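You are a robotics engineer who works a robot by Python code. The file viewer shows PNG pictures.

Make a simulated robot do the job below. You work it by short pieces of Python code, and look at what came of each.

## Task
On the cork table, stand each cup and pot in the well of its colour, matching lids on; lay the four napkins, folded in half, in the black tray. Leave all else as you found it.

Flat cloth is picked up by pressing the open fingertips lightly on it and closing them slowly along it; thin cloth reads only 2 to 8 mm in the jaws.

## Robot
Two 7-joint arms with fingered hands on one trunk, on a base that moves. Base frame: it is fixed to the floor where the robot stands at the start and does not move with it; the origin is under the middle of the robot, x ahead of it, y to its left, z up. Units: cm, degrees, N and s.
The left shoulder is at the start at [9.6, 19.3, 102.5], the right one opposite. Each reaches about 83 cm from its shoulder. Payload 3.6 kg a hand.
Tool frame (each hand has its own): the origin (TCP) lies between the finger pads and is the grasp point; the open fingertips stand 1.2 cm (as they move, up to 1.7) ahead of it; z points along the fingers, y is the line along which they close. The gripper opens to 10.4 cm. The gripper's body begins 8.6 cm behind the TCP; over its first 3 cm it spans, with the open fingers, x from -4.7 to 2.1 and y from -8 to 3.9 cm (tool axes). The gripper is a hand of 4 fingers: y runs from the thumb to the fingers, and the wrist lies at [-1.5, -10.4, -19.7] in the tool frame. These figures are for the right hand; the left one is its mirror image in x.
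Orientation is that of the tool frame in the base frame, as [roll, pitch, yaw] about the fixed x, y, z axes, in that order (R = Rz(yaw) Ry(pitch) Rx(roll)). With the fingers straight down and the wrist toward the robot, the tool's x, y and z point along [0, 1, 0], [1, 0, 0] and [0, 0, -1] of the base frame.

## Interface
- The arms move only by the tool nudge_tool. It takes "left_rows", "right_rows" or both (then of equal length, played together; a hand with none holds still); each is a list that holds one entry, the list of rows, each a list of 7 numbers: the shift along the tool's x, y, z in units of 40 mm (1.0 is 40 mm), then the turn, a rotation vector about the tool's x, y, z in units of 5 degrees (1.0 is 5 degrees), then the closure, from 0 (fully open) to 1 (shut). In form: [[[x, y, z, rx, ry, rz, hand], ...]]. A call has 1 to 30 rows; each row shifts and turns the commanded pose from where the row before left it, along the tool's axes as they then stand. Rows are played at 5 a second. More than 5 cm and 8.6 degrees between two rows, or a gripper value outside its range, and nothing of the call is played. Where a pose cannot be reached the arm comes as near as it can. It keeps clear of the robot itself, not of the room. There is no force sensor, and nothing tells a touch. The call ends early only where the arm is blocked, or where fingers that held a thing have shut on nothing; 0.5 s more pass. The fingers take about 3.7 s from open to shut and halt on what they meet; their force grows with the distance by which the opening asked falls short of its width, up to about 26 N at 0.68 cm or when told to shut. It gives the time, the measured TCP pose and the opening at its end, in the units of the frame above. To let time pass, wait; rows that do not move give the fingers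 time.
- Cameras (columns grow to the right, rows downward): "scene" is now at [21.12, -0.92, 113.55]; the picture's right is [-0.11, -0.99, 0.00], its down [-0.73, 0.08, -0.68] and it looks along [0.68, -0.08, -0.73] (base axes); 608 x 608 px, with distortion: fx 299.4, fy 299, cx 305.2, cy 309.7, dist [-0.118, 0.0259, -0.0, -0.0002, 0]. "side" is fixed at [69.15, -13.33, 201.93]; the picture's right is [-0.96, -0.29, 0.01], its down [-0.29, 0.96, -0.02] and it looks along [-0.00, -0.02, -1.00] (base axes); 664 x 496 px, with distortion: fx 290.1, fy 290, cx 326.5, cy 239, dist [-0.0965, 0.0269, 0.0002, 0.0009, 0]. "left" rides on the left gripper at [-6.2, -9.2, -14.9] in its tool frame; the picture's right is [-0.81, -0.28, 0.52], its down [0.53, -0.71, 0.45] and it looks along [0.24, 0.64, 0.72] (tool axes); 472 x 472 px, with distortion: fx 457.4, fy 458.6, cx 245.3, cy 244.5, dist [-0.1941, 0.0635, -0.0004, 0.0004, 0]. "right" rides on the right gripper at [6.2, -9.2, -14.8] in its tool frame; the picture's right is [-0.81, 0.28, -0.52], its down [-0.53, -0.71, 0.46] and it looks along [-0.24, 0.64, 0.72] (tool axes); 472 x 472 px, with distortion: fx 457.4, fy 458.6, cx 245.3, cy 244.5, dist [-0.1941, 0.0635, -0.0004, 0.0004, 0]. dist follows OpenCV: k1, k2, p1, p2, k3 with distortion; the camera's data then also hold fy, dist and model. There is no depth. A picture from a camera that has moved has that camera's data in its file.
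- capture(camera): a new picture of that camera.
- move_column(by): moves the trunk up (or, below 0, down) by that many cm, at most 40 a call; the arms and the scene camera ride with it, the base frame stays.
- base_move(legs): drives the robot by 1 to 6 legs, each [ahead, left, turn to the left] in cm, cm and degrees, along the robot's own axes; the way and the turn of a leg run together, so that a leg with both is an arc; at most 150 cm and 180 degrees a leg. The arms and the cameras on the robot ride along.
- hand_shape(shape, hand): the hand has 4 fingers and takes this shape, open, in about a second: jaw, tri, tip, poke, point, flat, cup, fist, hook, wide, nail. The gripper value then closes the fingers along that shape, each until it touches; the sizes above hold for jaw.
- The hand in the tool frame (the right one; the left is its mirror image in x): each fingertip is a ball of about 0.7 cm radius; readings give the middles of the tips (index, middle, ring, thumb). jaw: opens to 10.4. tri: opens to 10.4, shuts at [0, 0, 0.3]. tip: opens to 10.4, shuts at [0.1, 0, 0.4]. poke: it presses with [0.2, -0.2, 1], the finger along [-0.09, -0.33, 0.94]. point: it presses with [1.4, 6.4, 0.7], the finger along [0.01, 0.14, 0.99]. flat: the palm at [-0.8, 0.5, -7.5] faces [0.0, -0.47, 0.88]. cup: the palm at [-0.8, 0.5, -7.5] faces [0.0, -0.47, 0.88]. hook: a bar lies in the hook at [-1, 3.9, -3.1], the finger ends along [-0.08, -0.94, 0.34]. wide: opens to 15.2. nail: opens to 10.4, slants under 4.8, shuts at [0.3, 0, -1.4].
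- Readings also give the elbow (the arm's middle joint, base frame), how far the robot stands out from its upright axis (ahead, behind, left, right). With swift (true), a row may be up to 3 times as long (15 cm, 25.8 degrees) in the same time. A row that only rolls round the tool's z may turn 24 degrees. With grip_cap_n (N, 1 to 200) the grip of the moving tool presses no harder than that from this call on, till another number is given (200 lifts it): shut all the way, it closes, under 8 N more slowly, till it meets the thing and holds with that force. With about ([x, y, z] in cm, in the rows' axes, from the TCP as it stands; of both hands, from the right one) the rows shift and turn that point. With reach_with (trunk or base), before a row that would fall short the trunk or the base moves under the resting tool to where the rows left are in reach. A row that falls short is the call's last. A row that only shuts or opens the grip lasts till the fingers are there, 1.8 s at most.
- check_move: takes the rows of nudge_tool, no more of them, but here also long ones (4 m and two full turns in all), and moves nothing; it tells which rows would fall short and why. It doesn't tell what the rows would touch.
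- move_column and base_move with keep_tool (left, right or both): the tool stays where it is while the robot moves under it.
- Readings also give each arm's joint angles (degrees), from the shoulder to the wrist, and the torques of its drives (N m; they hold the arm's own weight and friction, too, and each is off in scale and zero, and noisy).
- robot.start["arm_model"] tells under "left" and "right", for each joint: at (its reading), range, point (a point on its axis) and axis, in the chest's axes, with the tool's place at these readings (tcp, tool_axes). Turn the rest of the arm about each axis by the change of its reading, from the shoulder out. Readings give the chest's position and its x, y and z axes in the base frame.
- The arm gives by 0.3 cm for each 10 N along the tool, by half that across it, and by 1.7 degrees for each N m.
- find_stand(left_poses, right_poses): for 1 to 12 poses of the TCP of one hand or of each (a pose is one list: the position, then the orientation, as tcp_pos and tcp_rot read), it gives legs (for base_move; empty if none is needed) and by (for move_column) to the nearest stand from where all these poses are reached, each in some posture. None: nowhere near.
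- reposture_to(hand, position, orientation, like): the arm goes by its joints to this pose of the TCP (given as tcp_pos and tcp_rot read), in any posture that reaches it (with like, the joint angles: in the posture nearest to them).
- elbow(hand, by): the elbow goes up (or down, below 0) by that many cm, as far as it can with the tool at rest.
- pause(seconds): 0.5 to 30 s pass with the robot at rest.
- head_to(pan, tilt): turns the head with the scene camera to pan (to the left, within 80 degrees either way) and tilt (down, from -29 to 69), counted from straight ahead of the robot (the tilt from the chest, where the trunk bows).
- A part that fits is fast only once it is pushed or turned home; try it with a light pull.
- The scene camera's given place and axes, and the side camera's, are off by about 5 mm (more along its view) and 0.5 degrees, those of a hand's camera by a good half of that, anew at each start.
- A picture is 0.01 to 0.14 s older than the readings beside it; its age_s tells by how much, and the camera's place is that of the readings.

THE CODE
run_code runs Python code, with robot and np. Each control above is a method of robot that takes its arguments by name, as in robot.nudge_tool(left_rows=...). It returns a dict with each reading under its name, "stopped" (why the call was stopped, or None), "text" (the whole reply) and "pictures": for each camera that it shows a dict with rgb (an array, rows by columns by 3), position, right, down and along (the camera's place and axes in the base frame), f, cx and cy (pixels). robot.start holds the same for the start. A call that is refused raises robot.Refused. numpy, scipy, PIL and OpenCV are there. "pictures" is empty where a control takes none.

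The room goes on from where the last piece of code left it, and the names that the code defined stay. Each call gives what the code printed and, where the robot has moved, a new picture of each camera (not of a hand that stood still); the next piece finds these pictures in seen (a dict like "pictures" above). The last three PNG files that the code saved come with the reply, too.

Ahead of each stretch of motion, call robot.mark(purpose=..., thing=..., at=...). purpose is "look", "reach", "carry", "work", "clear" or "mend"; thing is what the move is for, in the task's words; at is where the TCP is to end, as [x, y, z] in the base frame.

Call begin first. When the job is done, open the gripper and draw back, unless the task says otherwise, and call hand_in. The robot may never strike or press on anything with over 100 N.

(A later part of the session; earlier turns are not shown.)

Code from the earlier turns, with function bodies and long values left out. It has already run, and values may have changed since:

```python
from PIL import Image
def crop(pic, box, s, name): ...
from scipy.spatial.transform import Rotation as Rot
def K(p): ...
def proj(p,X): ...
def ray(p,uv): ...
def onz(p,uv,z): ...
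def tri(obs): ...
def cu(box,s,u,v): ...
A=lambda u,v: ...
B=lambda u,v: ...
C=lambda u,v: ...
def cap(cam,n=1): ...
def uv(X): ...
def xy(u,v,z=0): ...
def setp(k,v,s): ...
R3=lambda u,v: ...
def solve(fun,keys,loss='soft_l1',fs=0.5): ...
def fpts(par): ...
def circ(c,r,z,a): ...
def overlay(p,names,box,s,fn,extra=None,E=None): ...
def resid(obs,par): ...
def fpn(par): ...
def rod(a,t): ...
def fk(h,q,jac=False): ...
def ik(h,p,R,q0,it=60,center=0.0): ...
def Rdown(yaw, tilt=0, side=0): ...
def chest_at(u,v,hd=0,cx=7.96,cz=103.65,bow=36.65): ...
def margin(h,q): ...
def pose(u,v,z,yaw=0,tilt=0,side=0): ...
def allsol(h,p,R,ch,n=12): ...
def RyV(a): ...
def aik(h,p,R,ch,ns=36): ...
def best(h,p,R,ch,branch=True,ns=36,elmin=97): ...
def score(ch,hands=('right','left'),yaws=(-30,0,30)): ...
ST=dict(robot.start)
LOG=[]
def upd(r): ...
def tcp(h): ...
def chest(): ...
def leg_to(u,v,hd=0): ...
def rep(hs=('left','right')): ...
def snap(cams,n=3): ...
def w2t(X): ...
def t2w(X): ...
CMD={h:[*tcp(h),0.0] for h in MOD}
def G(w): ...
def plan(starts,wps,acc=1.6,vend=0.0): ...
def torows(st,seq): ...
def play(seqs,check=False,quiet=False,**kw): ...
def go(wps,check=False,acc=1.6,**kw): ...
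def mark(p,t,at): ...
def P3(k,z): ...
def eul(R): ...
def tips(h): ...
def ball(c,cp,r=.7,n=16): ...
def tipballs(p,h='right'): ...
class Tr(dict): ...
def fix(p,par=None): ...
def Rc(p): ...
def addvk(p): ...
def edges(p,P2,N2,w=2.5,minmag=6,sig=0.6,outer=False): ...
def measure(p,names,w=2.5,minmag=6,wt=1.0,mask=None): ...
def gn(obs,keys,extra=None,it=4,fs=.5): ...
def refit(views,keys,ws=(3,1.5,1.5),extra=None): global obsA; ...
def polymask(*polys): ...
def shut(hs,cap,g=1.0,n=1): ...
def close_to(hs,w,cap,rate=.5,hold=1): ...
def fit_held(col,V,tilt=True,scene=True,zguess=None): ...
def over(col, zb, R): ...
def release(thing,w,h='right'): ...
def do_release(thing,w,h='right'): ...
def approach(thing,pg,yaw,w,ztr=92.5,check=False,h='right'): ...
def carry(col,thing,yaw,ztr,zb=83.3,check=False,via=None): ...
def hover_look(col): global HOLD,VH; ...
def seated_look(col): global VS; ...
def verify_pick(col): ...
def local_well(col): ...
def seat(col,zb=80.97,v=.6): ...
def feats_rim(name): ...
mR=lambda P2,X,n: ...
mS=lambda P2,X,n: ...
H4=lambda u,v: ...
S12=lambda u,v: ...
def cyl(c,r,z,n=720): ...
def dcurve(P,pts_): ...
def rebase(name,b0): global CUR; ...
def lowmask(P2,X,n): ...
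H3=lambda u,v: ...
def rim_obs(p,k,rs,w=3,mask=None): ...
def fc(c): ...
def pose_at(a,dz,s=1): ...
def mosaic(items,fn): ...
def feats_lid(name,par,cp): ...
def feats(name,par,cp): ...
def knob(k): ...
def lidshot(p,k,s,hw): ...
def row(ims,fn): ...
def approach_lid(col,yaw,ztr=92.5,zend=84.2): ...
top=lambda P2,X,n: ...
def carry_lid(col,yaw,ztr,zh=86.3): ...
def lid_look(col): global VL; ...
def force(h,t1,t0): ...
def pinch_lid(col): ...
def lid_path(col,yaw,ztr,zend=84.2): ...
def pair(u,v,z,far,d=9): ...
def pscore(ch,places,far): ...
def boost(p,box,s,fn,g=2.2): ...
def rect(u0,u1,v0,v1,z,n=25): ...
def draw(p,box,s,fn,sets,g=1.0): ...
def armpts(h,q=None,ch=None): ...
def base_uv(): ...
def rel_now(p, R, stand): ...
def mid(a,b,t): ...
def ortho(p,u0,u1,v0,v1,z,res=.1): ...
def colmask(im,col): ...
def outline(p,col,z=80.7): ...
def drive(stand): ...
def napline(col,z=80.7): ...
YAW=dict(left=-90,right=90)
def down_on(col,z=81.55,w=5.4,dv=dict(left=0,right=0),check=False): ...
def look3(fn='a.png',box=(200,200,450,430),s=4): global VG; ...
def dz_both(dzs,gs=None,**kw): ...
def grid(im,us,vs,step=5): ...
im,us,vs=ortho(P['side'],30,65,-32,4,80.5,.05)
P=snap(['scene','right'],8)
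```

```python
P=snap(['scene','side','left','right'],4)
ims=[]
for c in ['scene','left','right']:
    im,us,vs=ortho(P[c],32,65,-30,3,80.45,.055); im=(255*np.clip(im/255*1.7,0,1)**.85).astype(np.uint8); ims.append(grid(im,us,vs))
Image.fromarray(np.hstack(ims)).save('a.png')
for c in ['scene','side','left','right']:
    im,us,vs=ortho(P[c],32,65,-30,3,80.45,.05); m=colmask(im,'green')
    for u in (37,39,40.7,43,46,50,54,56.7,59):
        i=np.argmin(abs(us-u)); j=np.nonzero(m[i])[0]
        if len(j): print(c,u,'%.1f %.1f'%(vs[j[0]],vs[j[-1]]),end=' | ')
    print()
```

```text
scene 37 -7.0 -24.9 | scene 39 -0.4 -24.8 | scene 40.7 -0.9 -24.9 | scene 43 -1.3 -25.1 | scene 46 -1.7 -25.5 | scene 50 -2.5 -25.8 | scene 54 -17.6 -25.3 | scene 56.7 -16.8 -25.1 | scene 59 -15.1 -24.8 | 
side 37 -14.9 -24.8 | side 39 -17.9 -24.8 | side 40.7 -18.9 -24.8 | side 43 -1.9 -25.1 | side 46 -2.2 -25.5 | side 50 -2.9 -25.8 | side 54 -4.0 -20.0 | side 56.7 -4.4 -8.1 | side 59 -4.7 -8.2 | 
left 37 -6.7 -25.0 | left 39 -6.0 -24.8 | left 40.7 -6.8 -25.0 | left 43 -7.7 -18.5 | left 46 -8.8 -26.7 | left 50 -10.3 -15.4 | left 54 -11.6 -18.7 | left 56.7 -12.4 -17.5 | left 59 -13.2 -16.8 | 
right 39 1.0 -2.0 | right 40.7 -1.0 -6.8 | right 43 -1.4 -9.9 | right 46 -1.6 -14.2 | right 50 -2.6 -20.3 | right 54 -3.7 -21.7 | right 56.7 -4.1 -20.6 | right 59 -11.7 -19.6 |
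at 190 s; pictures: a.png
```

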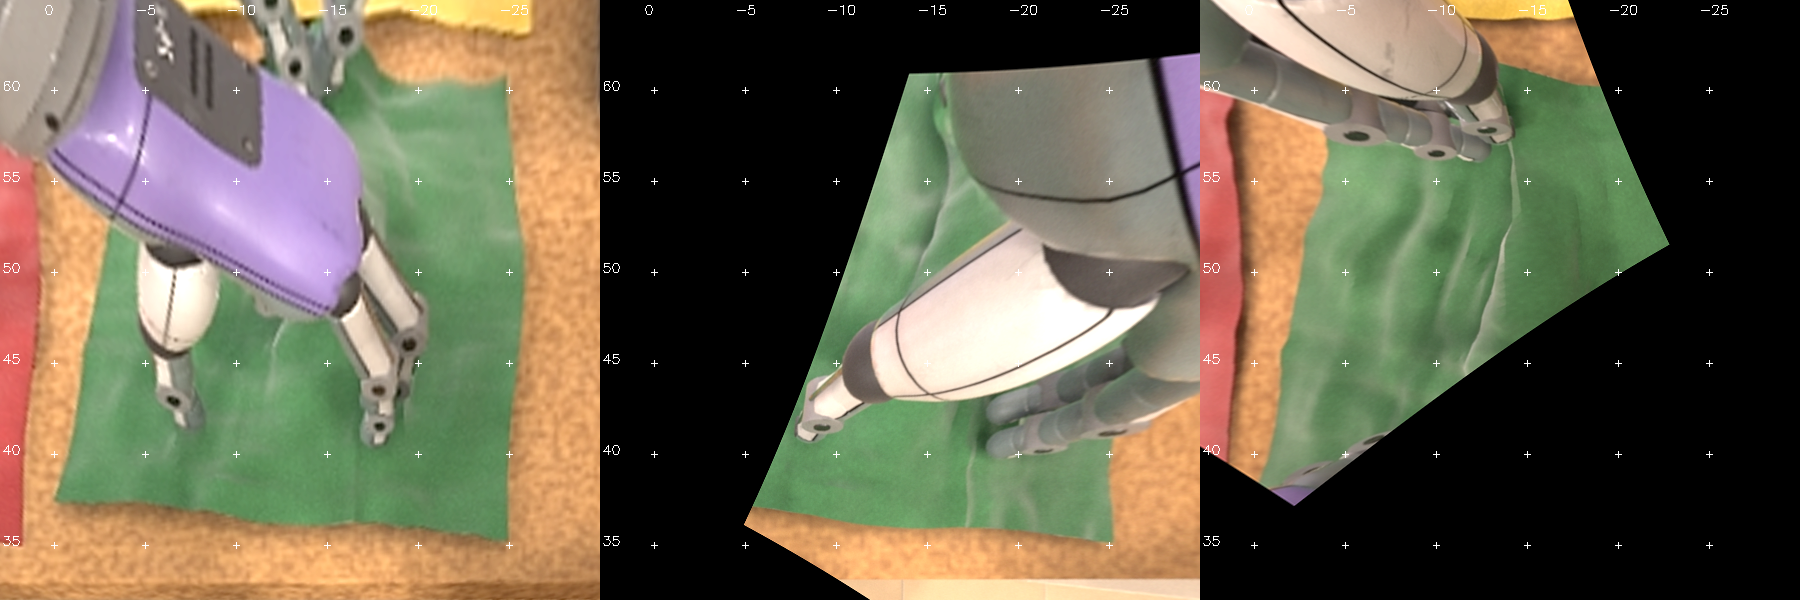

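```python
TL=w2t(xy(40.7,-12.95,81.0)); TR=w2t(xy(56.7,-14.65,81.0))
mark('mend','green napkin',(TL+TR)/2)
RL=Rdown(-90,.8); RR=Rdown(90,.8)
pl,pr=CMD['left'][0].copy(),CMD['right'][0].copy()
t0={h:np.array(ST[h+'_joint torques']) for h in YAW}
zl=[82.55,82.5,82.5,82.4,82.3,82.2,82.1,82.0,81.85,81.7,81.55,81.4,81.25,81.1,81.0]
zr=[84.0,84.0,84.0,83.95,83.8,83.6,83.3,82.9,82.5,82.1,81.75,81.45,81.25,81.1,81.0]
wl=np.minimum(9.0,8+.5*np.arange(1,16)); wr=np.minimum(6.4,.58*np.arange(1,16)+.6)
r=play({'left':[(np.r_[TL[:2],z],RL,G(w)) for z,w in zip(zl,wl)],'right':[(np.r_[TR[:2],z],RR,G(w)) for z,w in zip(zr,wr)]},grip_cap_n=14)
rep(['left','right'])
for h in YAW: print(h,force(h,ST[h+'_joint torques'],t0[h]).round(1),ST[h+'_fingertips'],tips(h)[:,2].round(2))
P=snap(['scene','left','right'],3)
mosaic([(P['left'],(0,0,472,472),2),(P['right'],(0,0,472,472),2)],'a.png')
boost(P['scene'],(180,210,440,430),4,'b.png',1.5)
```

```text
left rows 15 err [-0.07 -0.1   0.12] [ 0.2 -0.3  0.2]
right rows 15 err [-0.01  0.04  0.21] [-0.3  0.1  0.2]
t 193.6 stopped None base [ -2.36 -20.22] 15.3 chest [10.22, -15.86, 103.79]
left [ 40.61 -13.11  81.12] yaw -89.8 zaxis [0.005, -0.012, -1.0] w 8.99 q [117.9, 30.7, -82.8, 106.8, 103.3, -62.2, -33.7]
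right [ 56.67 -14.67  81.21] yaw 90.2 zaxis [-0.004, 0.009, -1.0] w 6.43 q [112.3, 41.2, -71.3, 85.9, 99.9, -67.0, -35.9]
left [0.6 0.4 3.2] [[-0.87, 5.16, 0.44], [0.83, 5.28, 0.42], [2.43, -0.68, -5.54], [0.07, -5.37, 0.27]] [80.74 80.77 86.66 80.78]
right [-0.   0.3  3.2] [[0.98, 3.89, 0.33], [-0.75, 3.94, 0.45], [-2.53, -0.72, -5.62], [0.01, -3.96, 0.3]] [80.92 80.79 86.81 80.88]
at 194 s; pictures: scene, right, left, side, a.png, b.png
```

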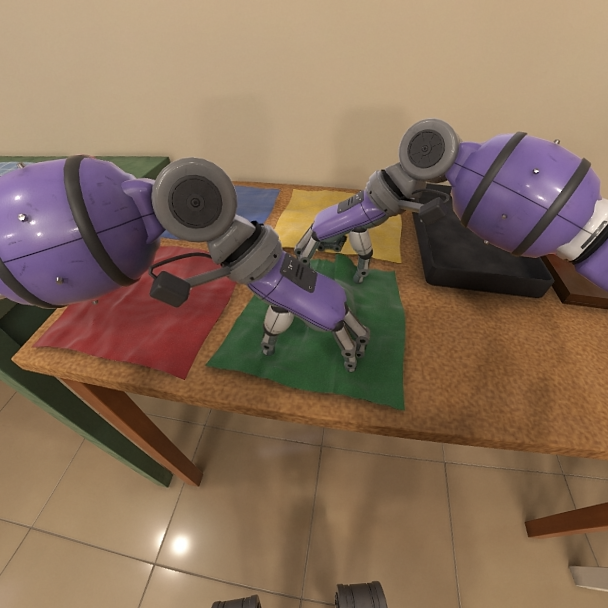

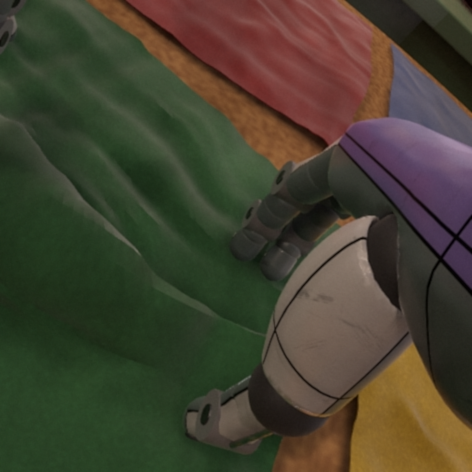

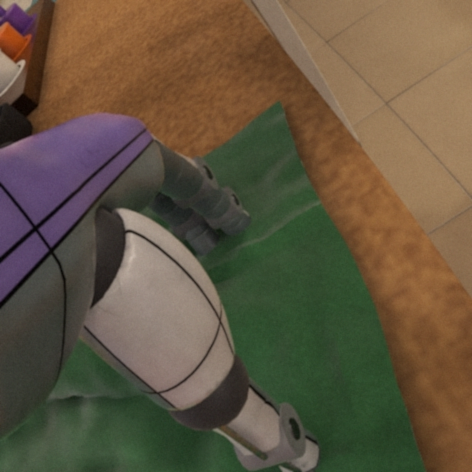

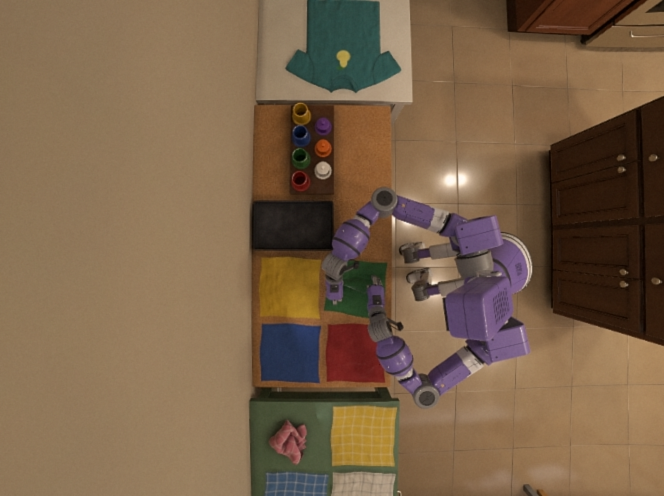

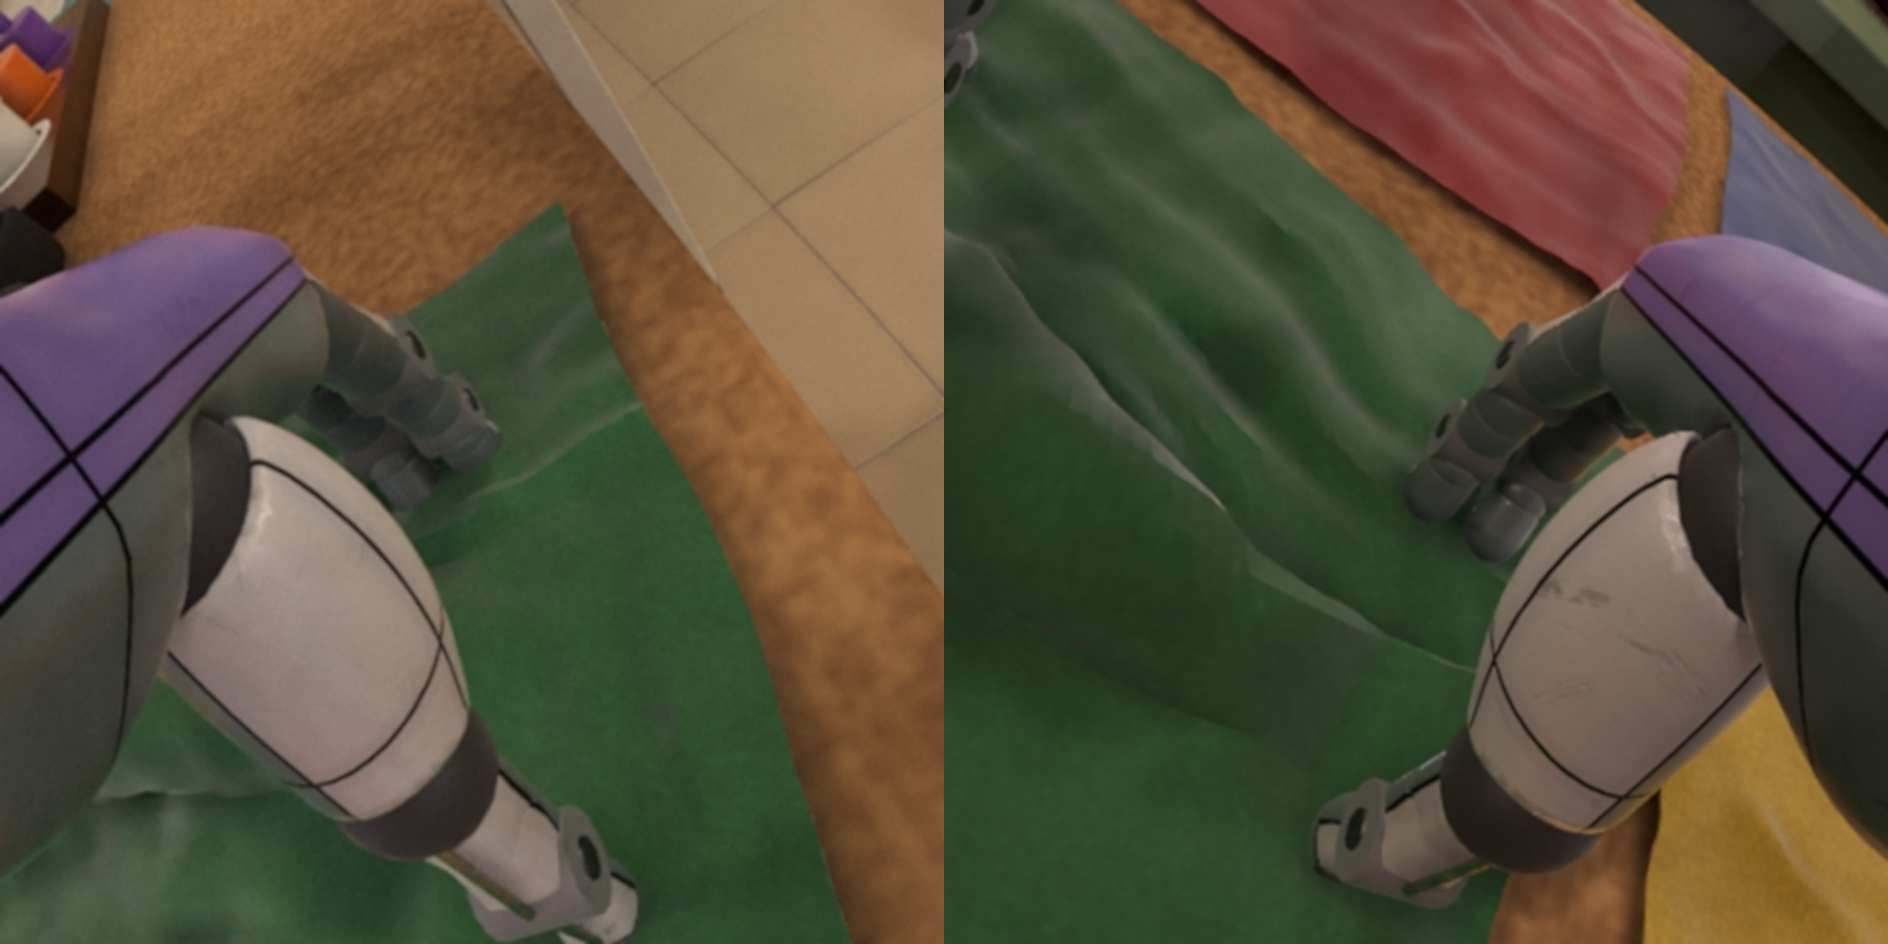

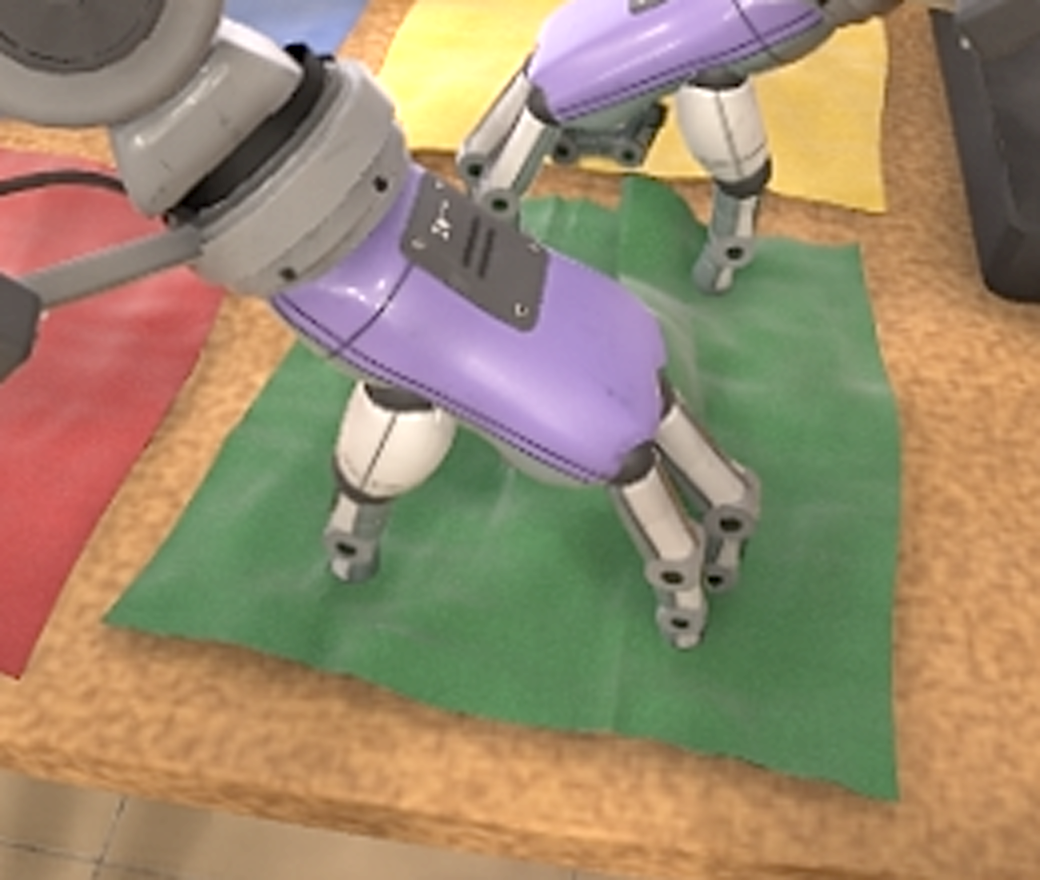

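```python
mark('work','green napkin',(TL+TR)/2)
n=15
wl=np.linspace(9,3.6,n+1)[1:]; wr=np.r_[[6.4]*7,np.linspace(6.4,3.6,9)[1:]]
r=play({'left':[(CMD['left'][0],RL,G(w)) for w in wl],'right':[(CMD['right'][0],RR,G(w)) for w in wr]},grip_cap_n=14)
rep(['left','right'])
for h in YAW: print(h,force(h,ST[h+'_joint torques'],t0[h]).round(1),ST[h+'_fingertips'],tips(h)[:,2].round(2))
P=snap(['scene','left','right'],3)
mosaic([(P['left'],(0,0,472,472),2),(P['right'],(0,0,472,472),2)],'a.png')
boost(P['scene'],(180,210,440,430),4,'b.png',1.5)
```

```text
left rows 15 err [-0.06 -0.16  0.18] [ 0.3 -0.1  0.1]
right rows 15 err [-0.05  0.1   0.24] [-0.1 -0.   0. ]
STOPPED t: 199.3
left_tcp_pos: [42.69, -0.65, 81.18]
left_tcp_rot: [179.4, -0.2, 17.2]
left_gripper_width: 5.73
left_shape: tri
left_fingertips: [[-0.84, 3.41, 0.43], [0.89, 3.43, 0.4], [2.55, -0.75, -5.54], [0.02, -4.07, 0.26]]
left_joint angles: [117.9, 30.5, -82.8, 106.8, 103.3, -62.3, -33.6]
left_joint torques: [15.31, 0.36, 7.76, -0.93, 0.38, 0.51, -0.15]
left_elbow: [18.0, 27.6, 98.7]
right_tcp_pos: [58.42, 2.66, 81.24]
right_tcp_rot: [179.3, 0.0, -162.9]
right_gripper_width: 5.89
right_shape: tri
right_fingertips: [[0.76, 3.4, 0.44], [-0.88, 3.38, 0.39], [-2.48, -0.74, -5.5], [-0.04, -4.1, 0.34]]
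right_joint angles: [112.2, 41.5, -71.2, 86.5, 99.6, -66.7, -35.4]
right_joint torques: [16.34, 1.27, 6.76, 3.1, 0.64, 0.54, 0.0]
right_elbow: [52.7, -33.9, 97.2]
left joints allow a turn about the tool's z of: [150.0, -180.0]
right joints allow a turn about the tool's z of: [210.0, -80.0]
trunk travel left (down, up): [-25.3, 28.3]
robot x, y, heading: [3.68, -20.02, 32.4]
stands out: [64.0, 29.0, 39.0, 45.0]
chest position: [10.27, -15.84, 103.77]
chest axes: [[0.6797, 0.4276, -0.596], [-0.5325, 0.8464, 0.0], [0.5044, 0.3174, 0.803]]
head pan, tilt: [-6.4, 47.1]
stopped in row 10 (right hand): the held thing left the tool; the commanded pose is now the measured one
t 199.3 stopped stopped in row 10 (right hand): the held thing left the tool; the commanded pose is now the measured one base [ -2.36 -20.22] 15.3 chest [10.27, -15.84, 103.77]
left [ 40.62 -13.16  81.18] yaw -89.9 zaxis [0.004, -0.01, -1.0] w 5.73 q [117.9, 30.5, -82.8, 106.8, 103.3, -62.3, -33.6]
right [ 56.62 -14.62  81.24] yaw 90.0 zaxis [-0.0, 0.012, -1.0] w 5.89 q [112.2, 41.5, -71.2, 86.5, 99.6, -66.7, -35.4]
left [ 1.  -0.3  0.1] [[-0.84, 3.41, 0.43], [0.89, 3.43, 0.4], [2.55, -0.75, -5.54], [0.02, -4.07, 0.26]] [80.78 80.82 86.72 80.88]
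right [ 1.   2.9 -0.3] [[0.76, 3.4, 0.44], [-0.88, 3.38, 0.39], [-2.48, -0.74, -5.5], [-0.04, -4.1, 0.34]] [80.84 80.89 86.73 80.85]
at 200 s; pictures: scene, right, left, side, a.png, b.png
```

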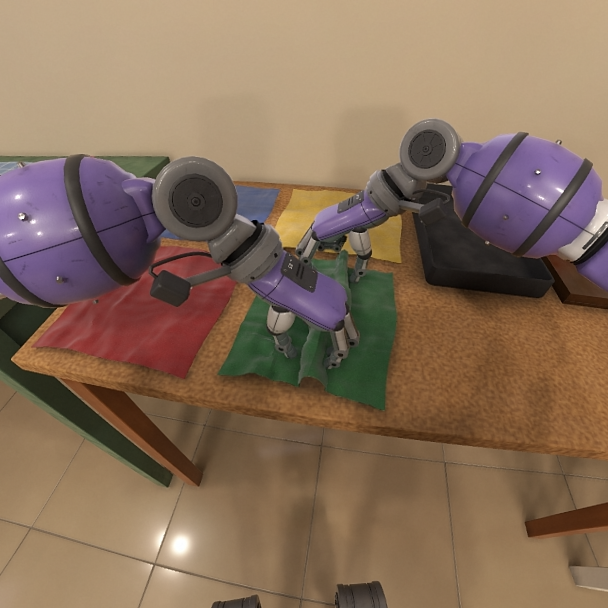

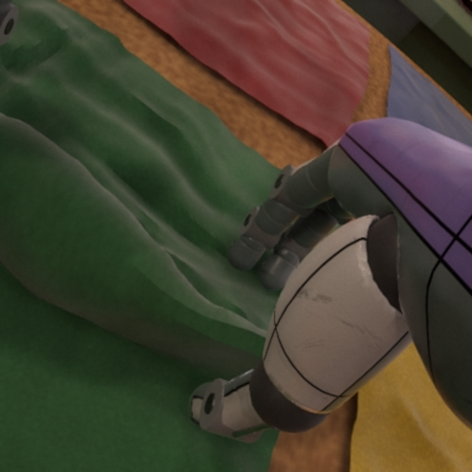

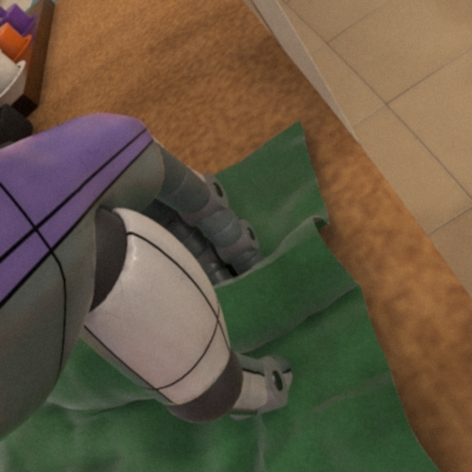

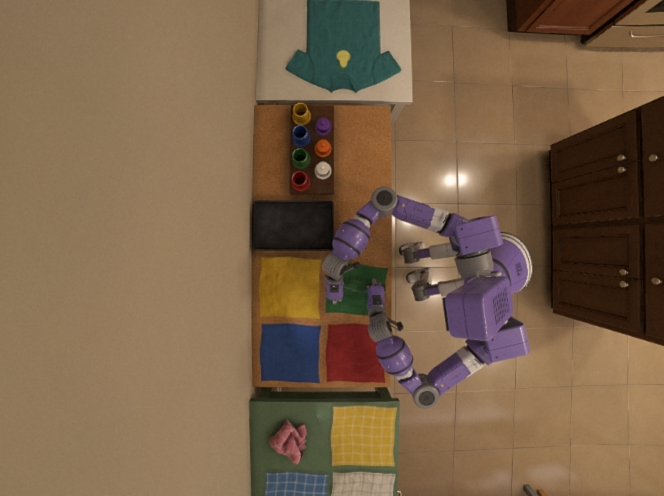

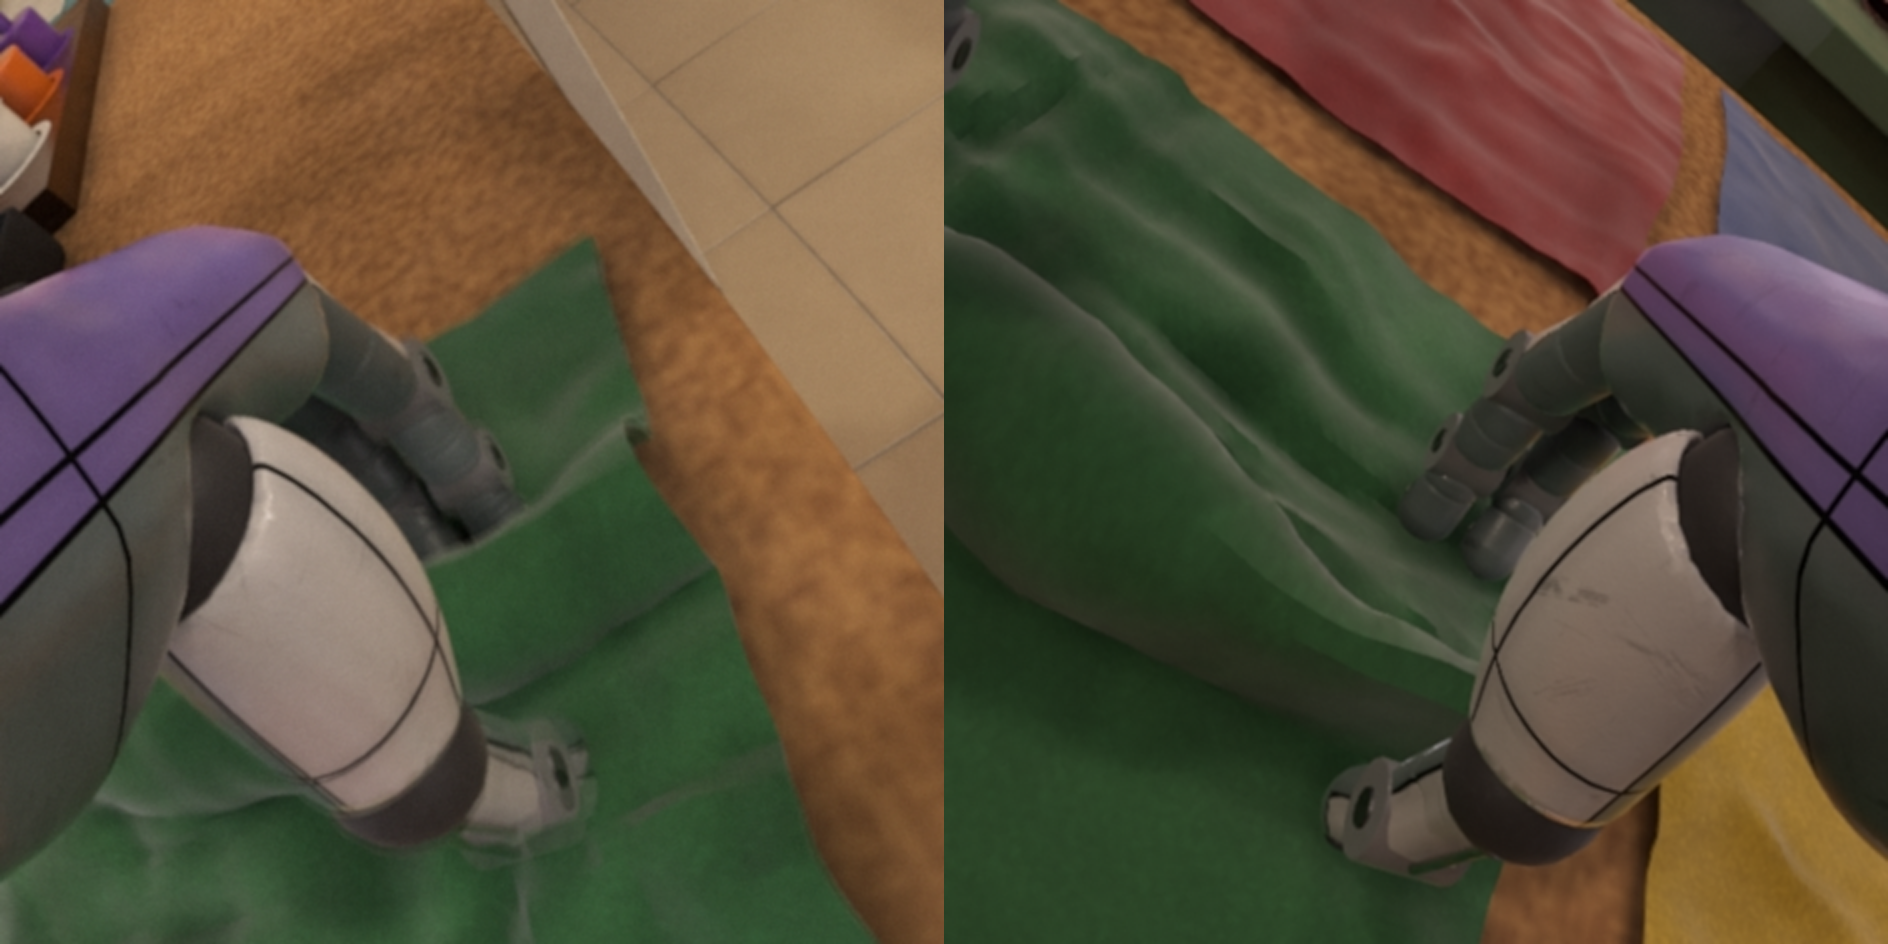

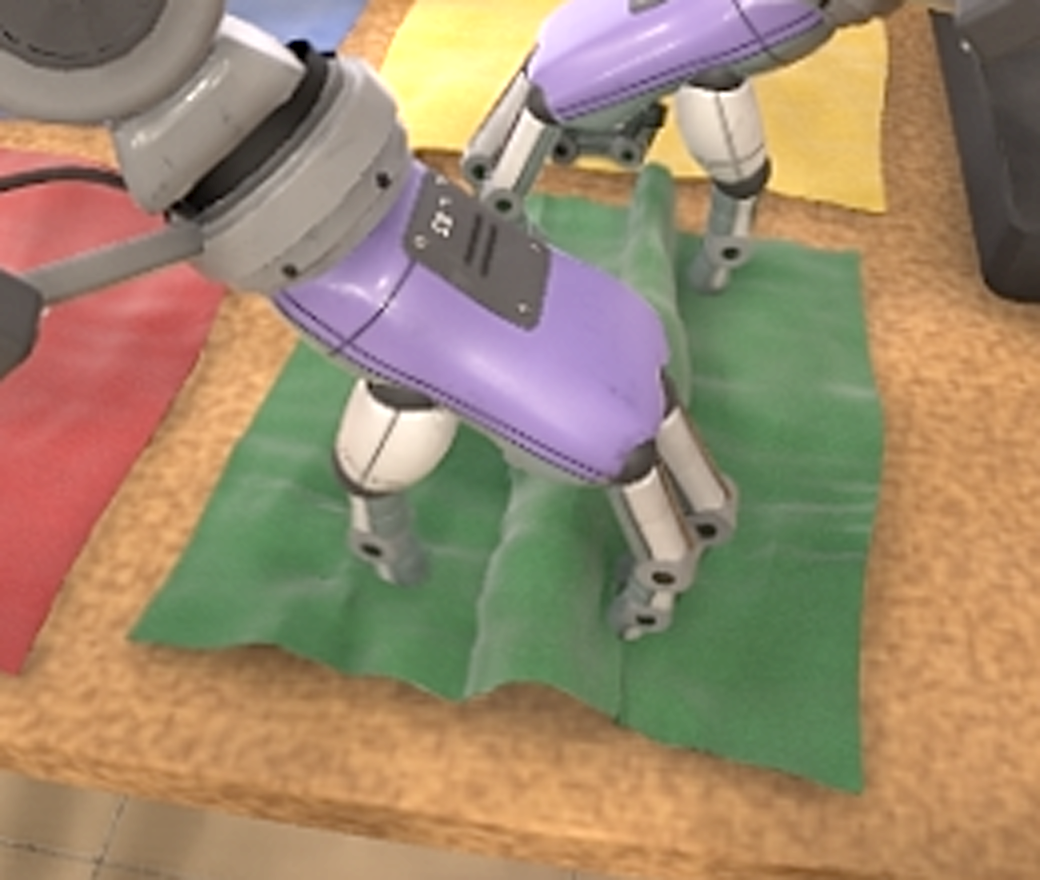

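```python
r=robot.capture(camera='left'); print(r.keys()); print(r['text'][:1500])
P=snap(['scene','left','right'],3)
mosaic([(P['left'],(0,0,472,472),2),(P['right'],(0,0,472,472),2)],'a.png')
boost(P['scene'],(180,210,440,430),4,'b.png',1.5)
```

```text
dict_keys(['stopped', 'text', 'taken', 'pictures'])
taken
at 200 s; pictures: a.png, b.png
```

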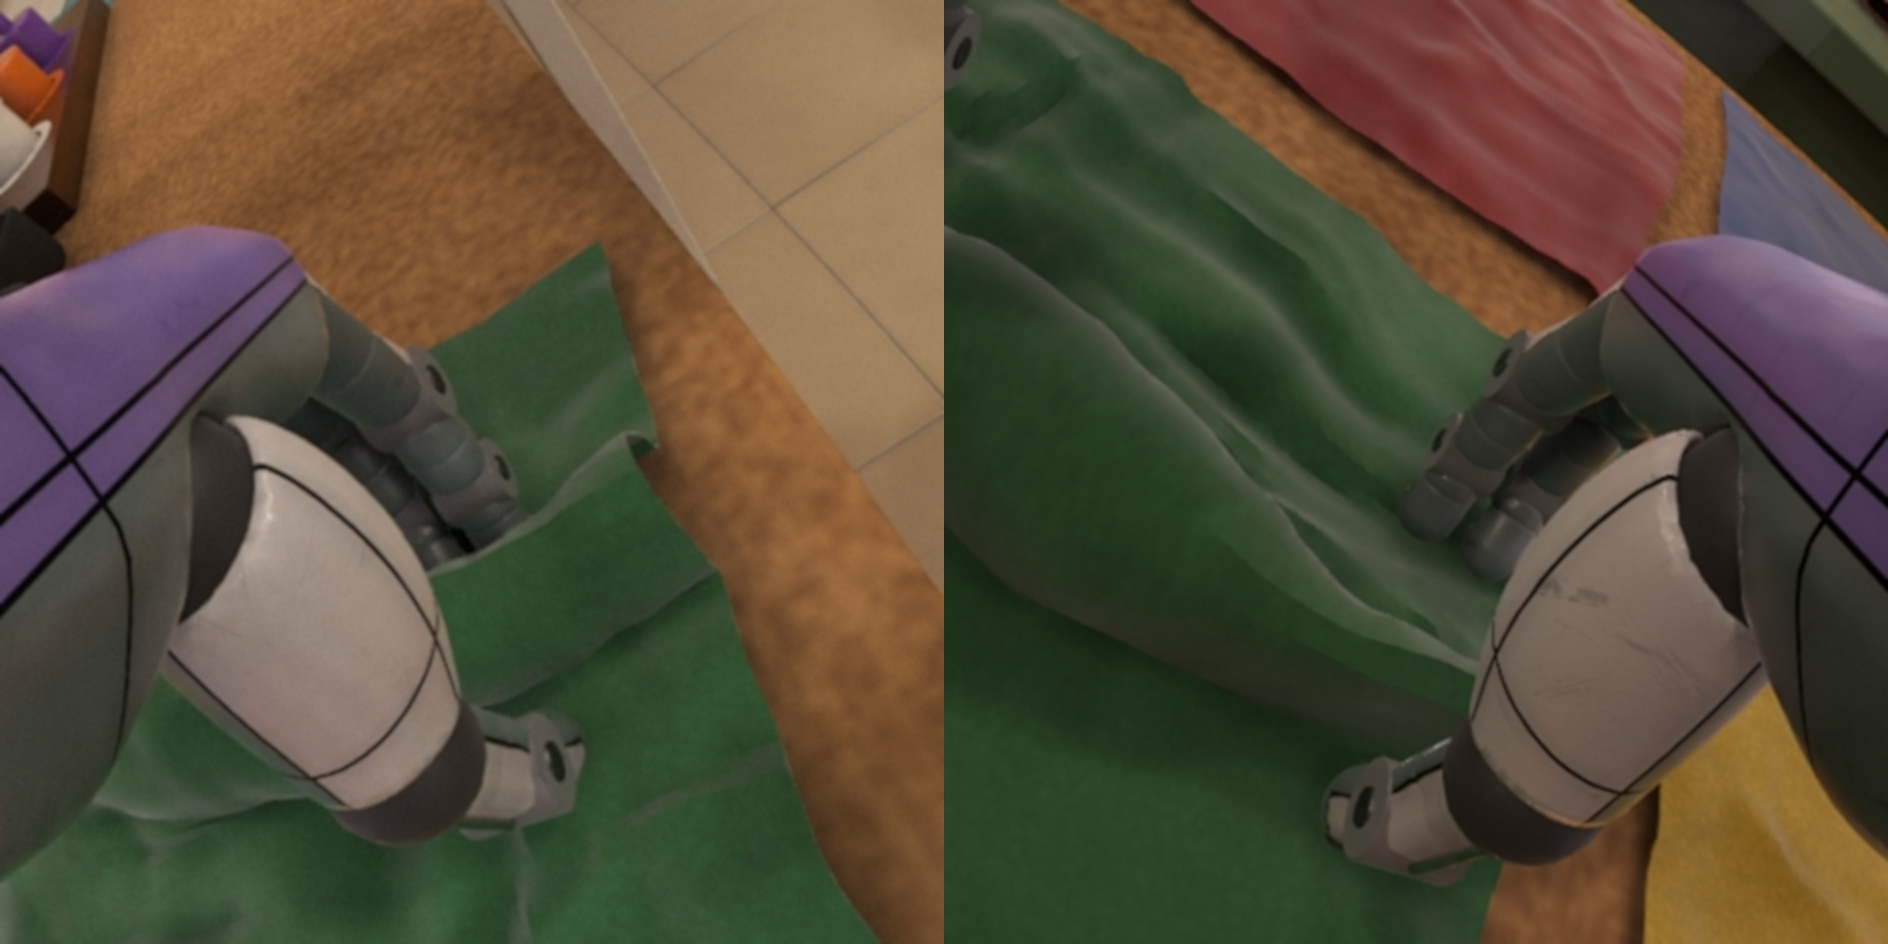

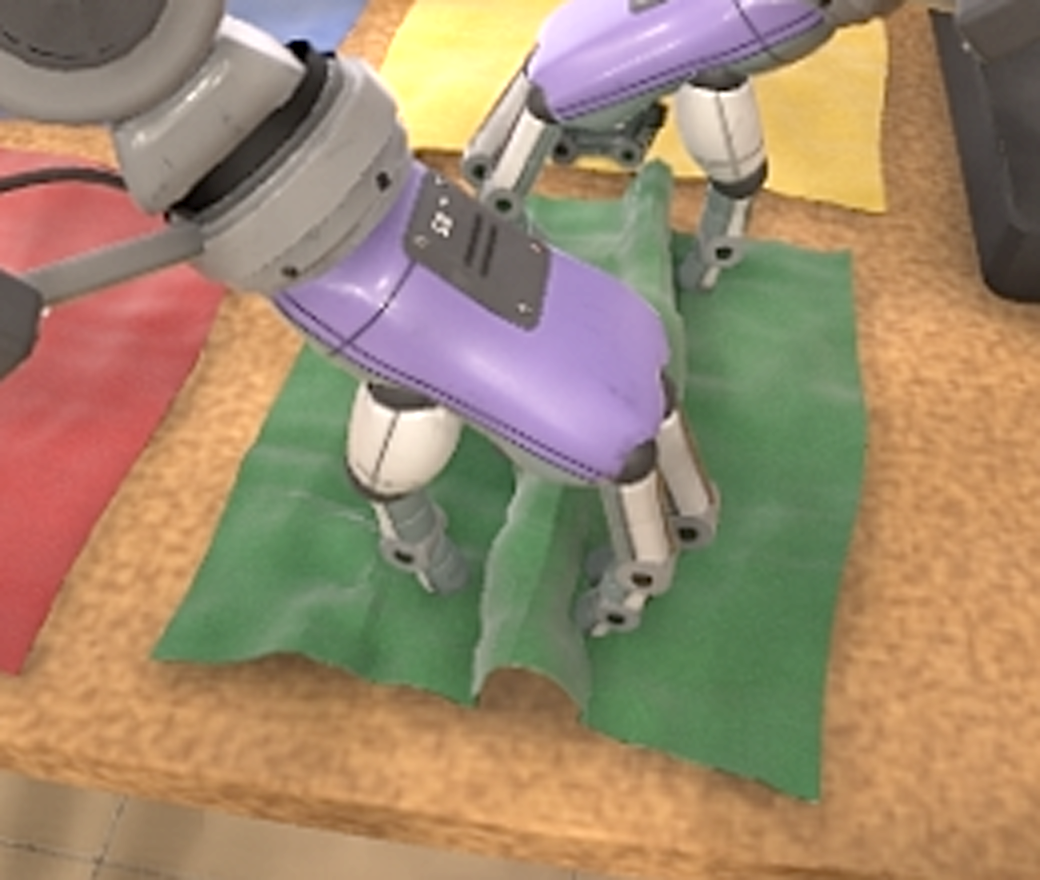

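```python
r=upd(robot.pause(seconds=.5)); rep(['left','right'])
for h in YAW: print(h,force(h,ST[h+'_joint torques'],t0[h]).round(1),ST[h+'_fingertips'],tips(h)[:,2].round(2))
```

```text
t 200.7 stopped None base [ -2.36 -20.22] 15.3 chest [10.27, -15.85, 103.78]
left [ 40.62 -13.18  81.22] yaw -89.9 zaxis [0.004, -0.012, -1.0] w 3.2 q [117.9, 30.5, -82.7, 106.8, 103.4, -62.3, -33.6]
right [ 56.63 -14.64  81.26] yaw 90.0 zaxis [-0.0, 0.014, -1.0] w 5.28 q [112.2, 41.5, -71.2, 86.5, 99.7, -66.7, -35.4]
left [0.1 0.6 0.6] [[-0.82, 2.21, 0.41], [0.93, 2.19, 0.45], [2.52, -0.56, -6.02], [-0.05, -2.39, 0.34]] [80.83 80.8  87.24 80.85]
right [1.  0.7 0.8] [[0.76, 3.4, 0.44], [-0.88, 3.38, 0.39], [-2.48, -0.74, -5.5], [0.0, -3.4, 0.31]] [80.87 80.92 86.75 80.9 ]
at 201 s; pictures: scene, left, side
```

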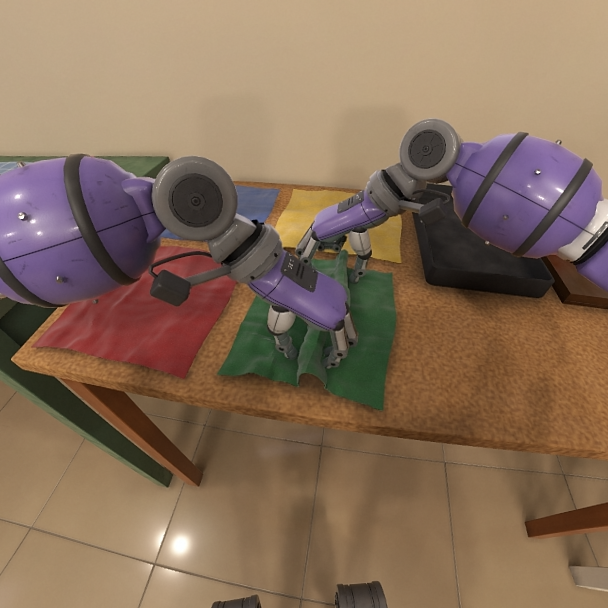

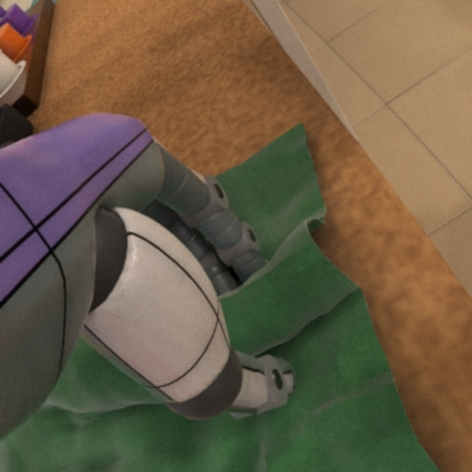

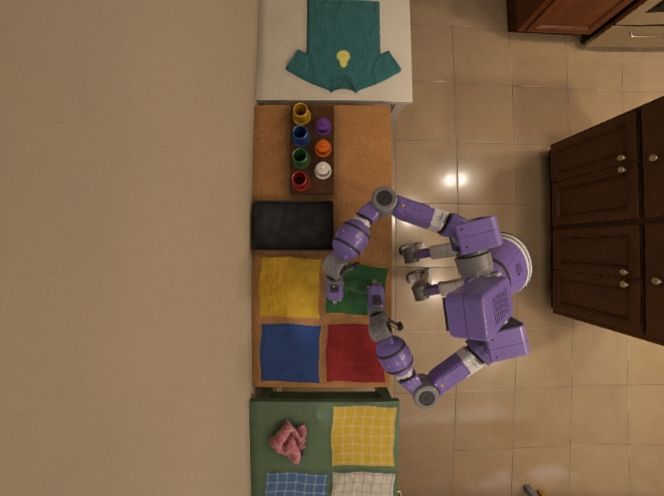

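```python
def play(seqs,check=False,quiet=False,**kw):
    N=len(next(iter(seqs.values())))
    if check:
        r=robot.check_move(**{h+'_rows':[torows(CMD[h],s)] for h,s in seqs.items()}); print(N,'rows;',r['text']); return r
    for a in range(0,N,30):
        r=upd(robot.nudge_tool(**{h+'_rows':[torows(CMD[h],s[a:a+30])] for h,s in seqs.items()},**kw))
        for h,s in seqs.items():
            CMD[h]=list(s[a:a+30][-1]); p,R=tcp(h)
            if not quiet: print(h,'rows',len(s[a:a+30]),'err',np.round(uv(p-CMD[h][0]),2),np.degrees(Rot.from_matrix(R@CMD[h][1].T).as_rotvec()).round(1))
        if r['stopped']:
            print('STOPPED',r['stopped'])
            if 'measured one' in r['stopped']:
                for h in seqs: CMD[h]=[*tcp(h),CMD[h][2]]
            break
    return r
def show(box=(180,210,440,430),s=4,g=1.5,n=2):
    global P
    P=snap(['left','right','scene'],n)
    mosaic([(P['left'],(0,0,472,472),2),(P['right'],(0,0,472,472),2)],'a.png')
    boost(P['scene'],box,s,'b.png',g)
def fstate():
    rep(['left','right'])
    for h in YAW: print(h,force(h,ST[h+'_joint torques'],t0[h]).round(1),ST[h+'_fingertips'],tips(h)[:,2].round(2))
for h in YAW: CMD[h]=[*tcp(h),G(ST[h+'_gripper_width'])]
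mark('work','green napkin',(TL+TR)/2)
wl=[3.2,3.2,3.2,3.2,2.8,2.4,2.0,1.6,1.2,0,0]; wr=[4.8,4.3,3.8,3.3,2.8,2.4,2.0,1.6,1.2,0,0]
pl=CMD['left'][0]+[0,0,-.05]; pr=CMD['right'][0]+[0,0,-.08]
r=play({'left':[(pl,CMD['left'][1],G(w)) for w in wl],'right':[(pr,CMD['right'][1],G(w)) for w in wr]},grip_cap_n=10)
fstate(); show()
```

```text
left rows 11 err [-0.02  0.02 -0.06] [0. 0. 0.]
right rows 11 err [-0.02  0.06  0.08] [0. 0. 0.]
STOPPED stopped in row 5 (right hand): the held thing left the tool; the commanded pose is now the measured one
t 203.0 stopped stopped in row 5 (right hand): the held thing left the tool; the commanded pose is now the measured one base [ -2.36 -20.22] 15.3 chest [10.26, -15.84, 103.78]
left [ 40.6  -13.17  81.11] yaw -89.9 zaxis [0.004, -0.012, -1.0] w 2.5 q [117.8, 30.5, -82.8, 106.8, 103.3, -62.2, -33.6]
right [ 56.6  -14.58  81.26] yaw 90.0 zaxis [-0.0, 0.014, -1.0] w 2.46 q [112.2, 41.5, -71.2, 86.5, 99.7, -66.6, -35.4]
left [ 0.7 -0.4 -0.2] [[-0.83, 1.54, 0.34], [0.9, 1.67, 0.26], [2.47, -0.72, -5.98], [-0.1, -0.96, -0.05]] [80.79 80.87 87.09 81.15]
right [0.3 2.  1.8] [[0.9, 2.11, 0.36], [-0.9, 2.02, 0.37], [-2.48, -0.67, -5.67], [-0.05, -1.96, 0.3]] [80.93 80.92 86.92 80.93]
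at 204 s; pictures: scene, right, left, side, a.png, b.png
```

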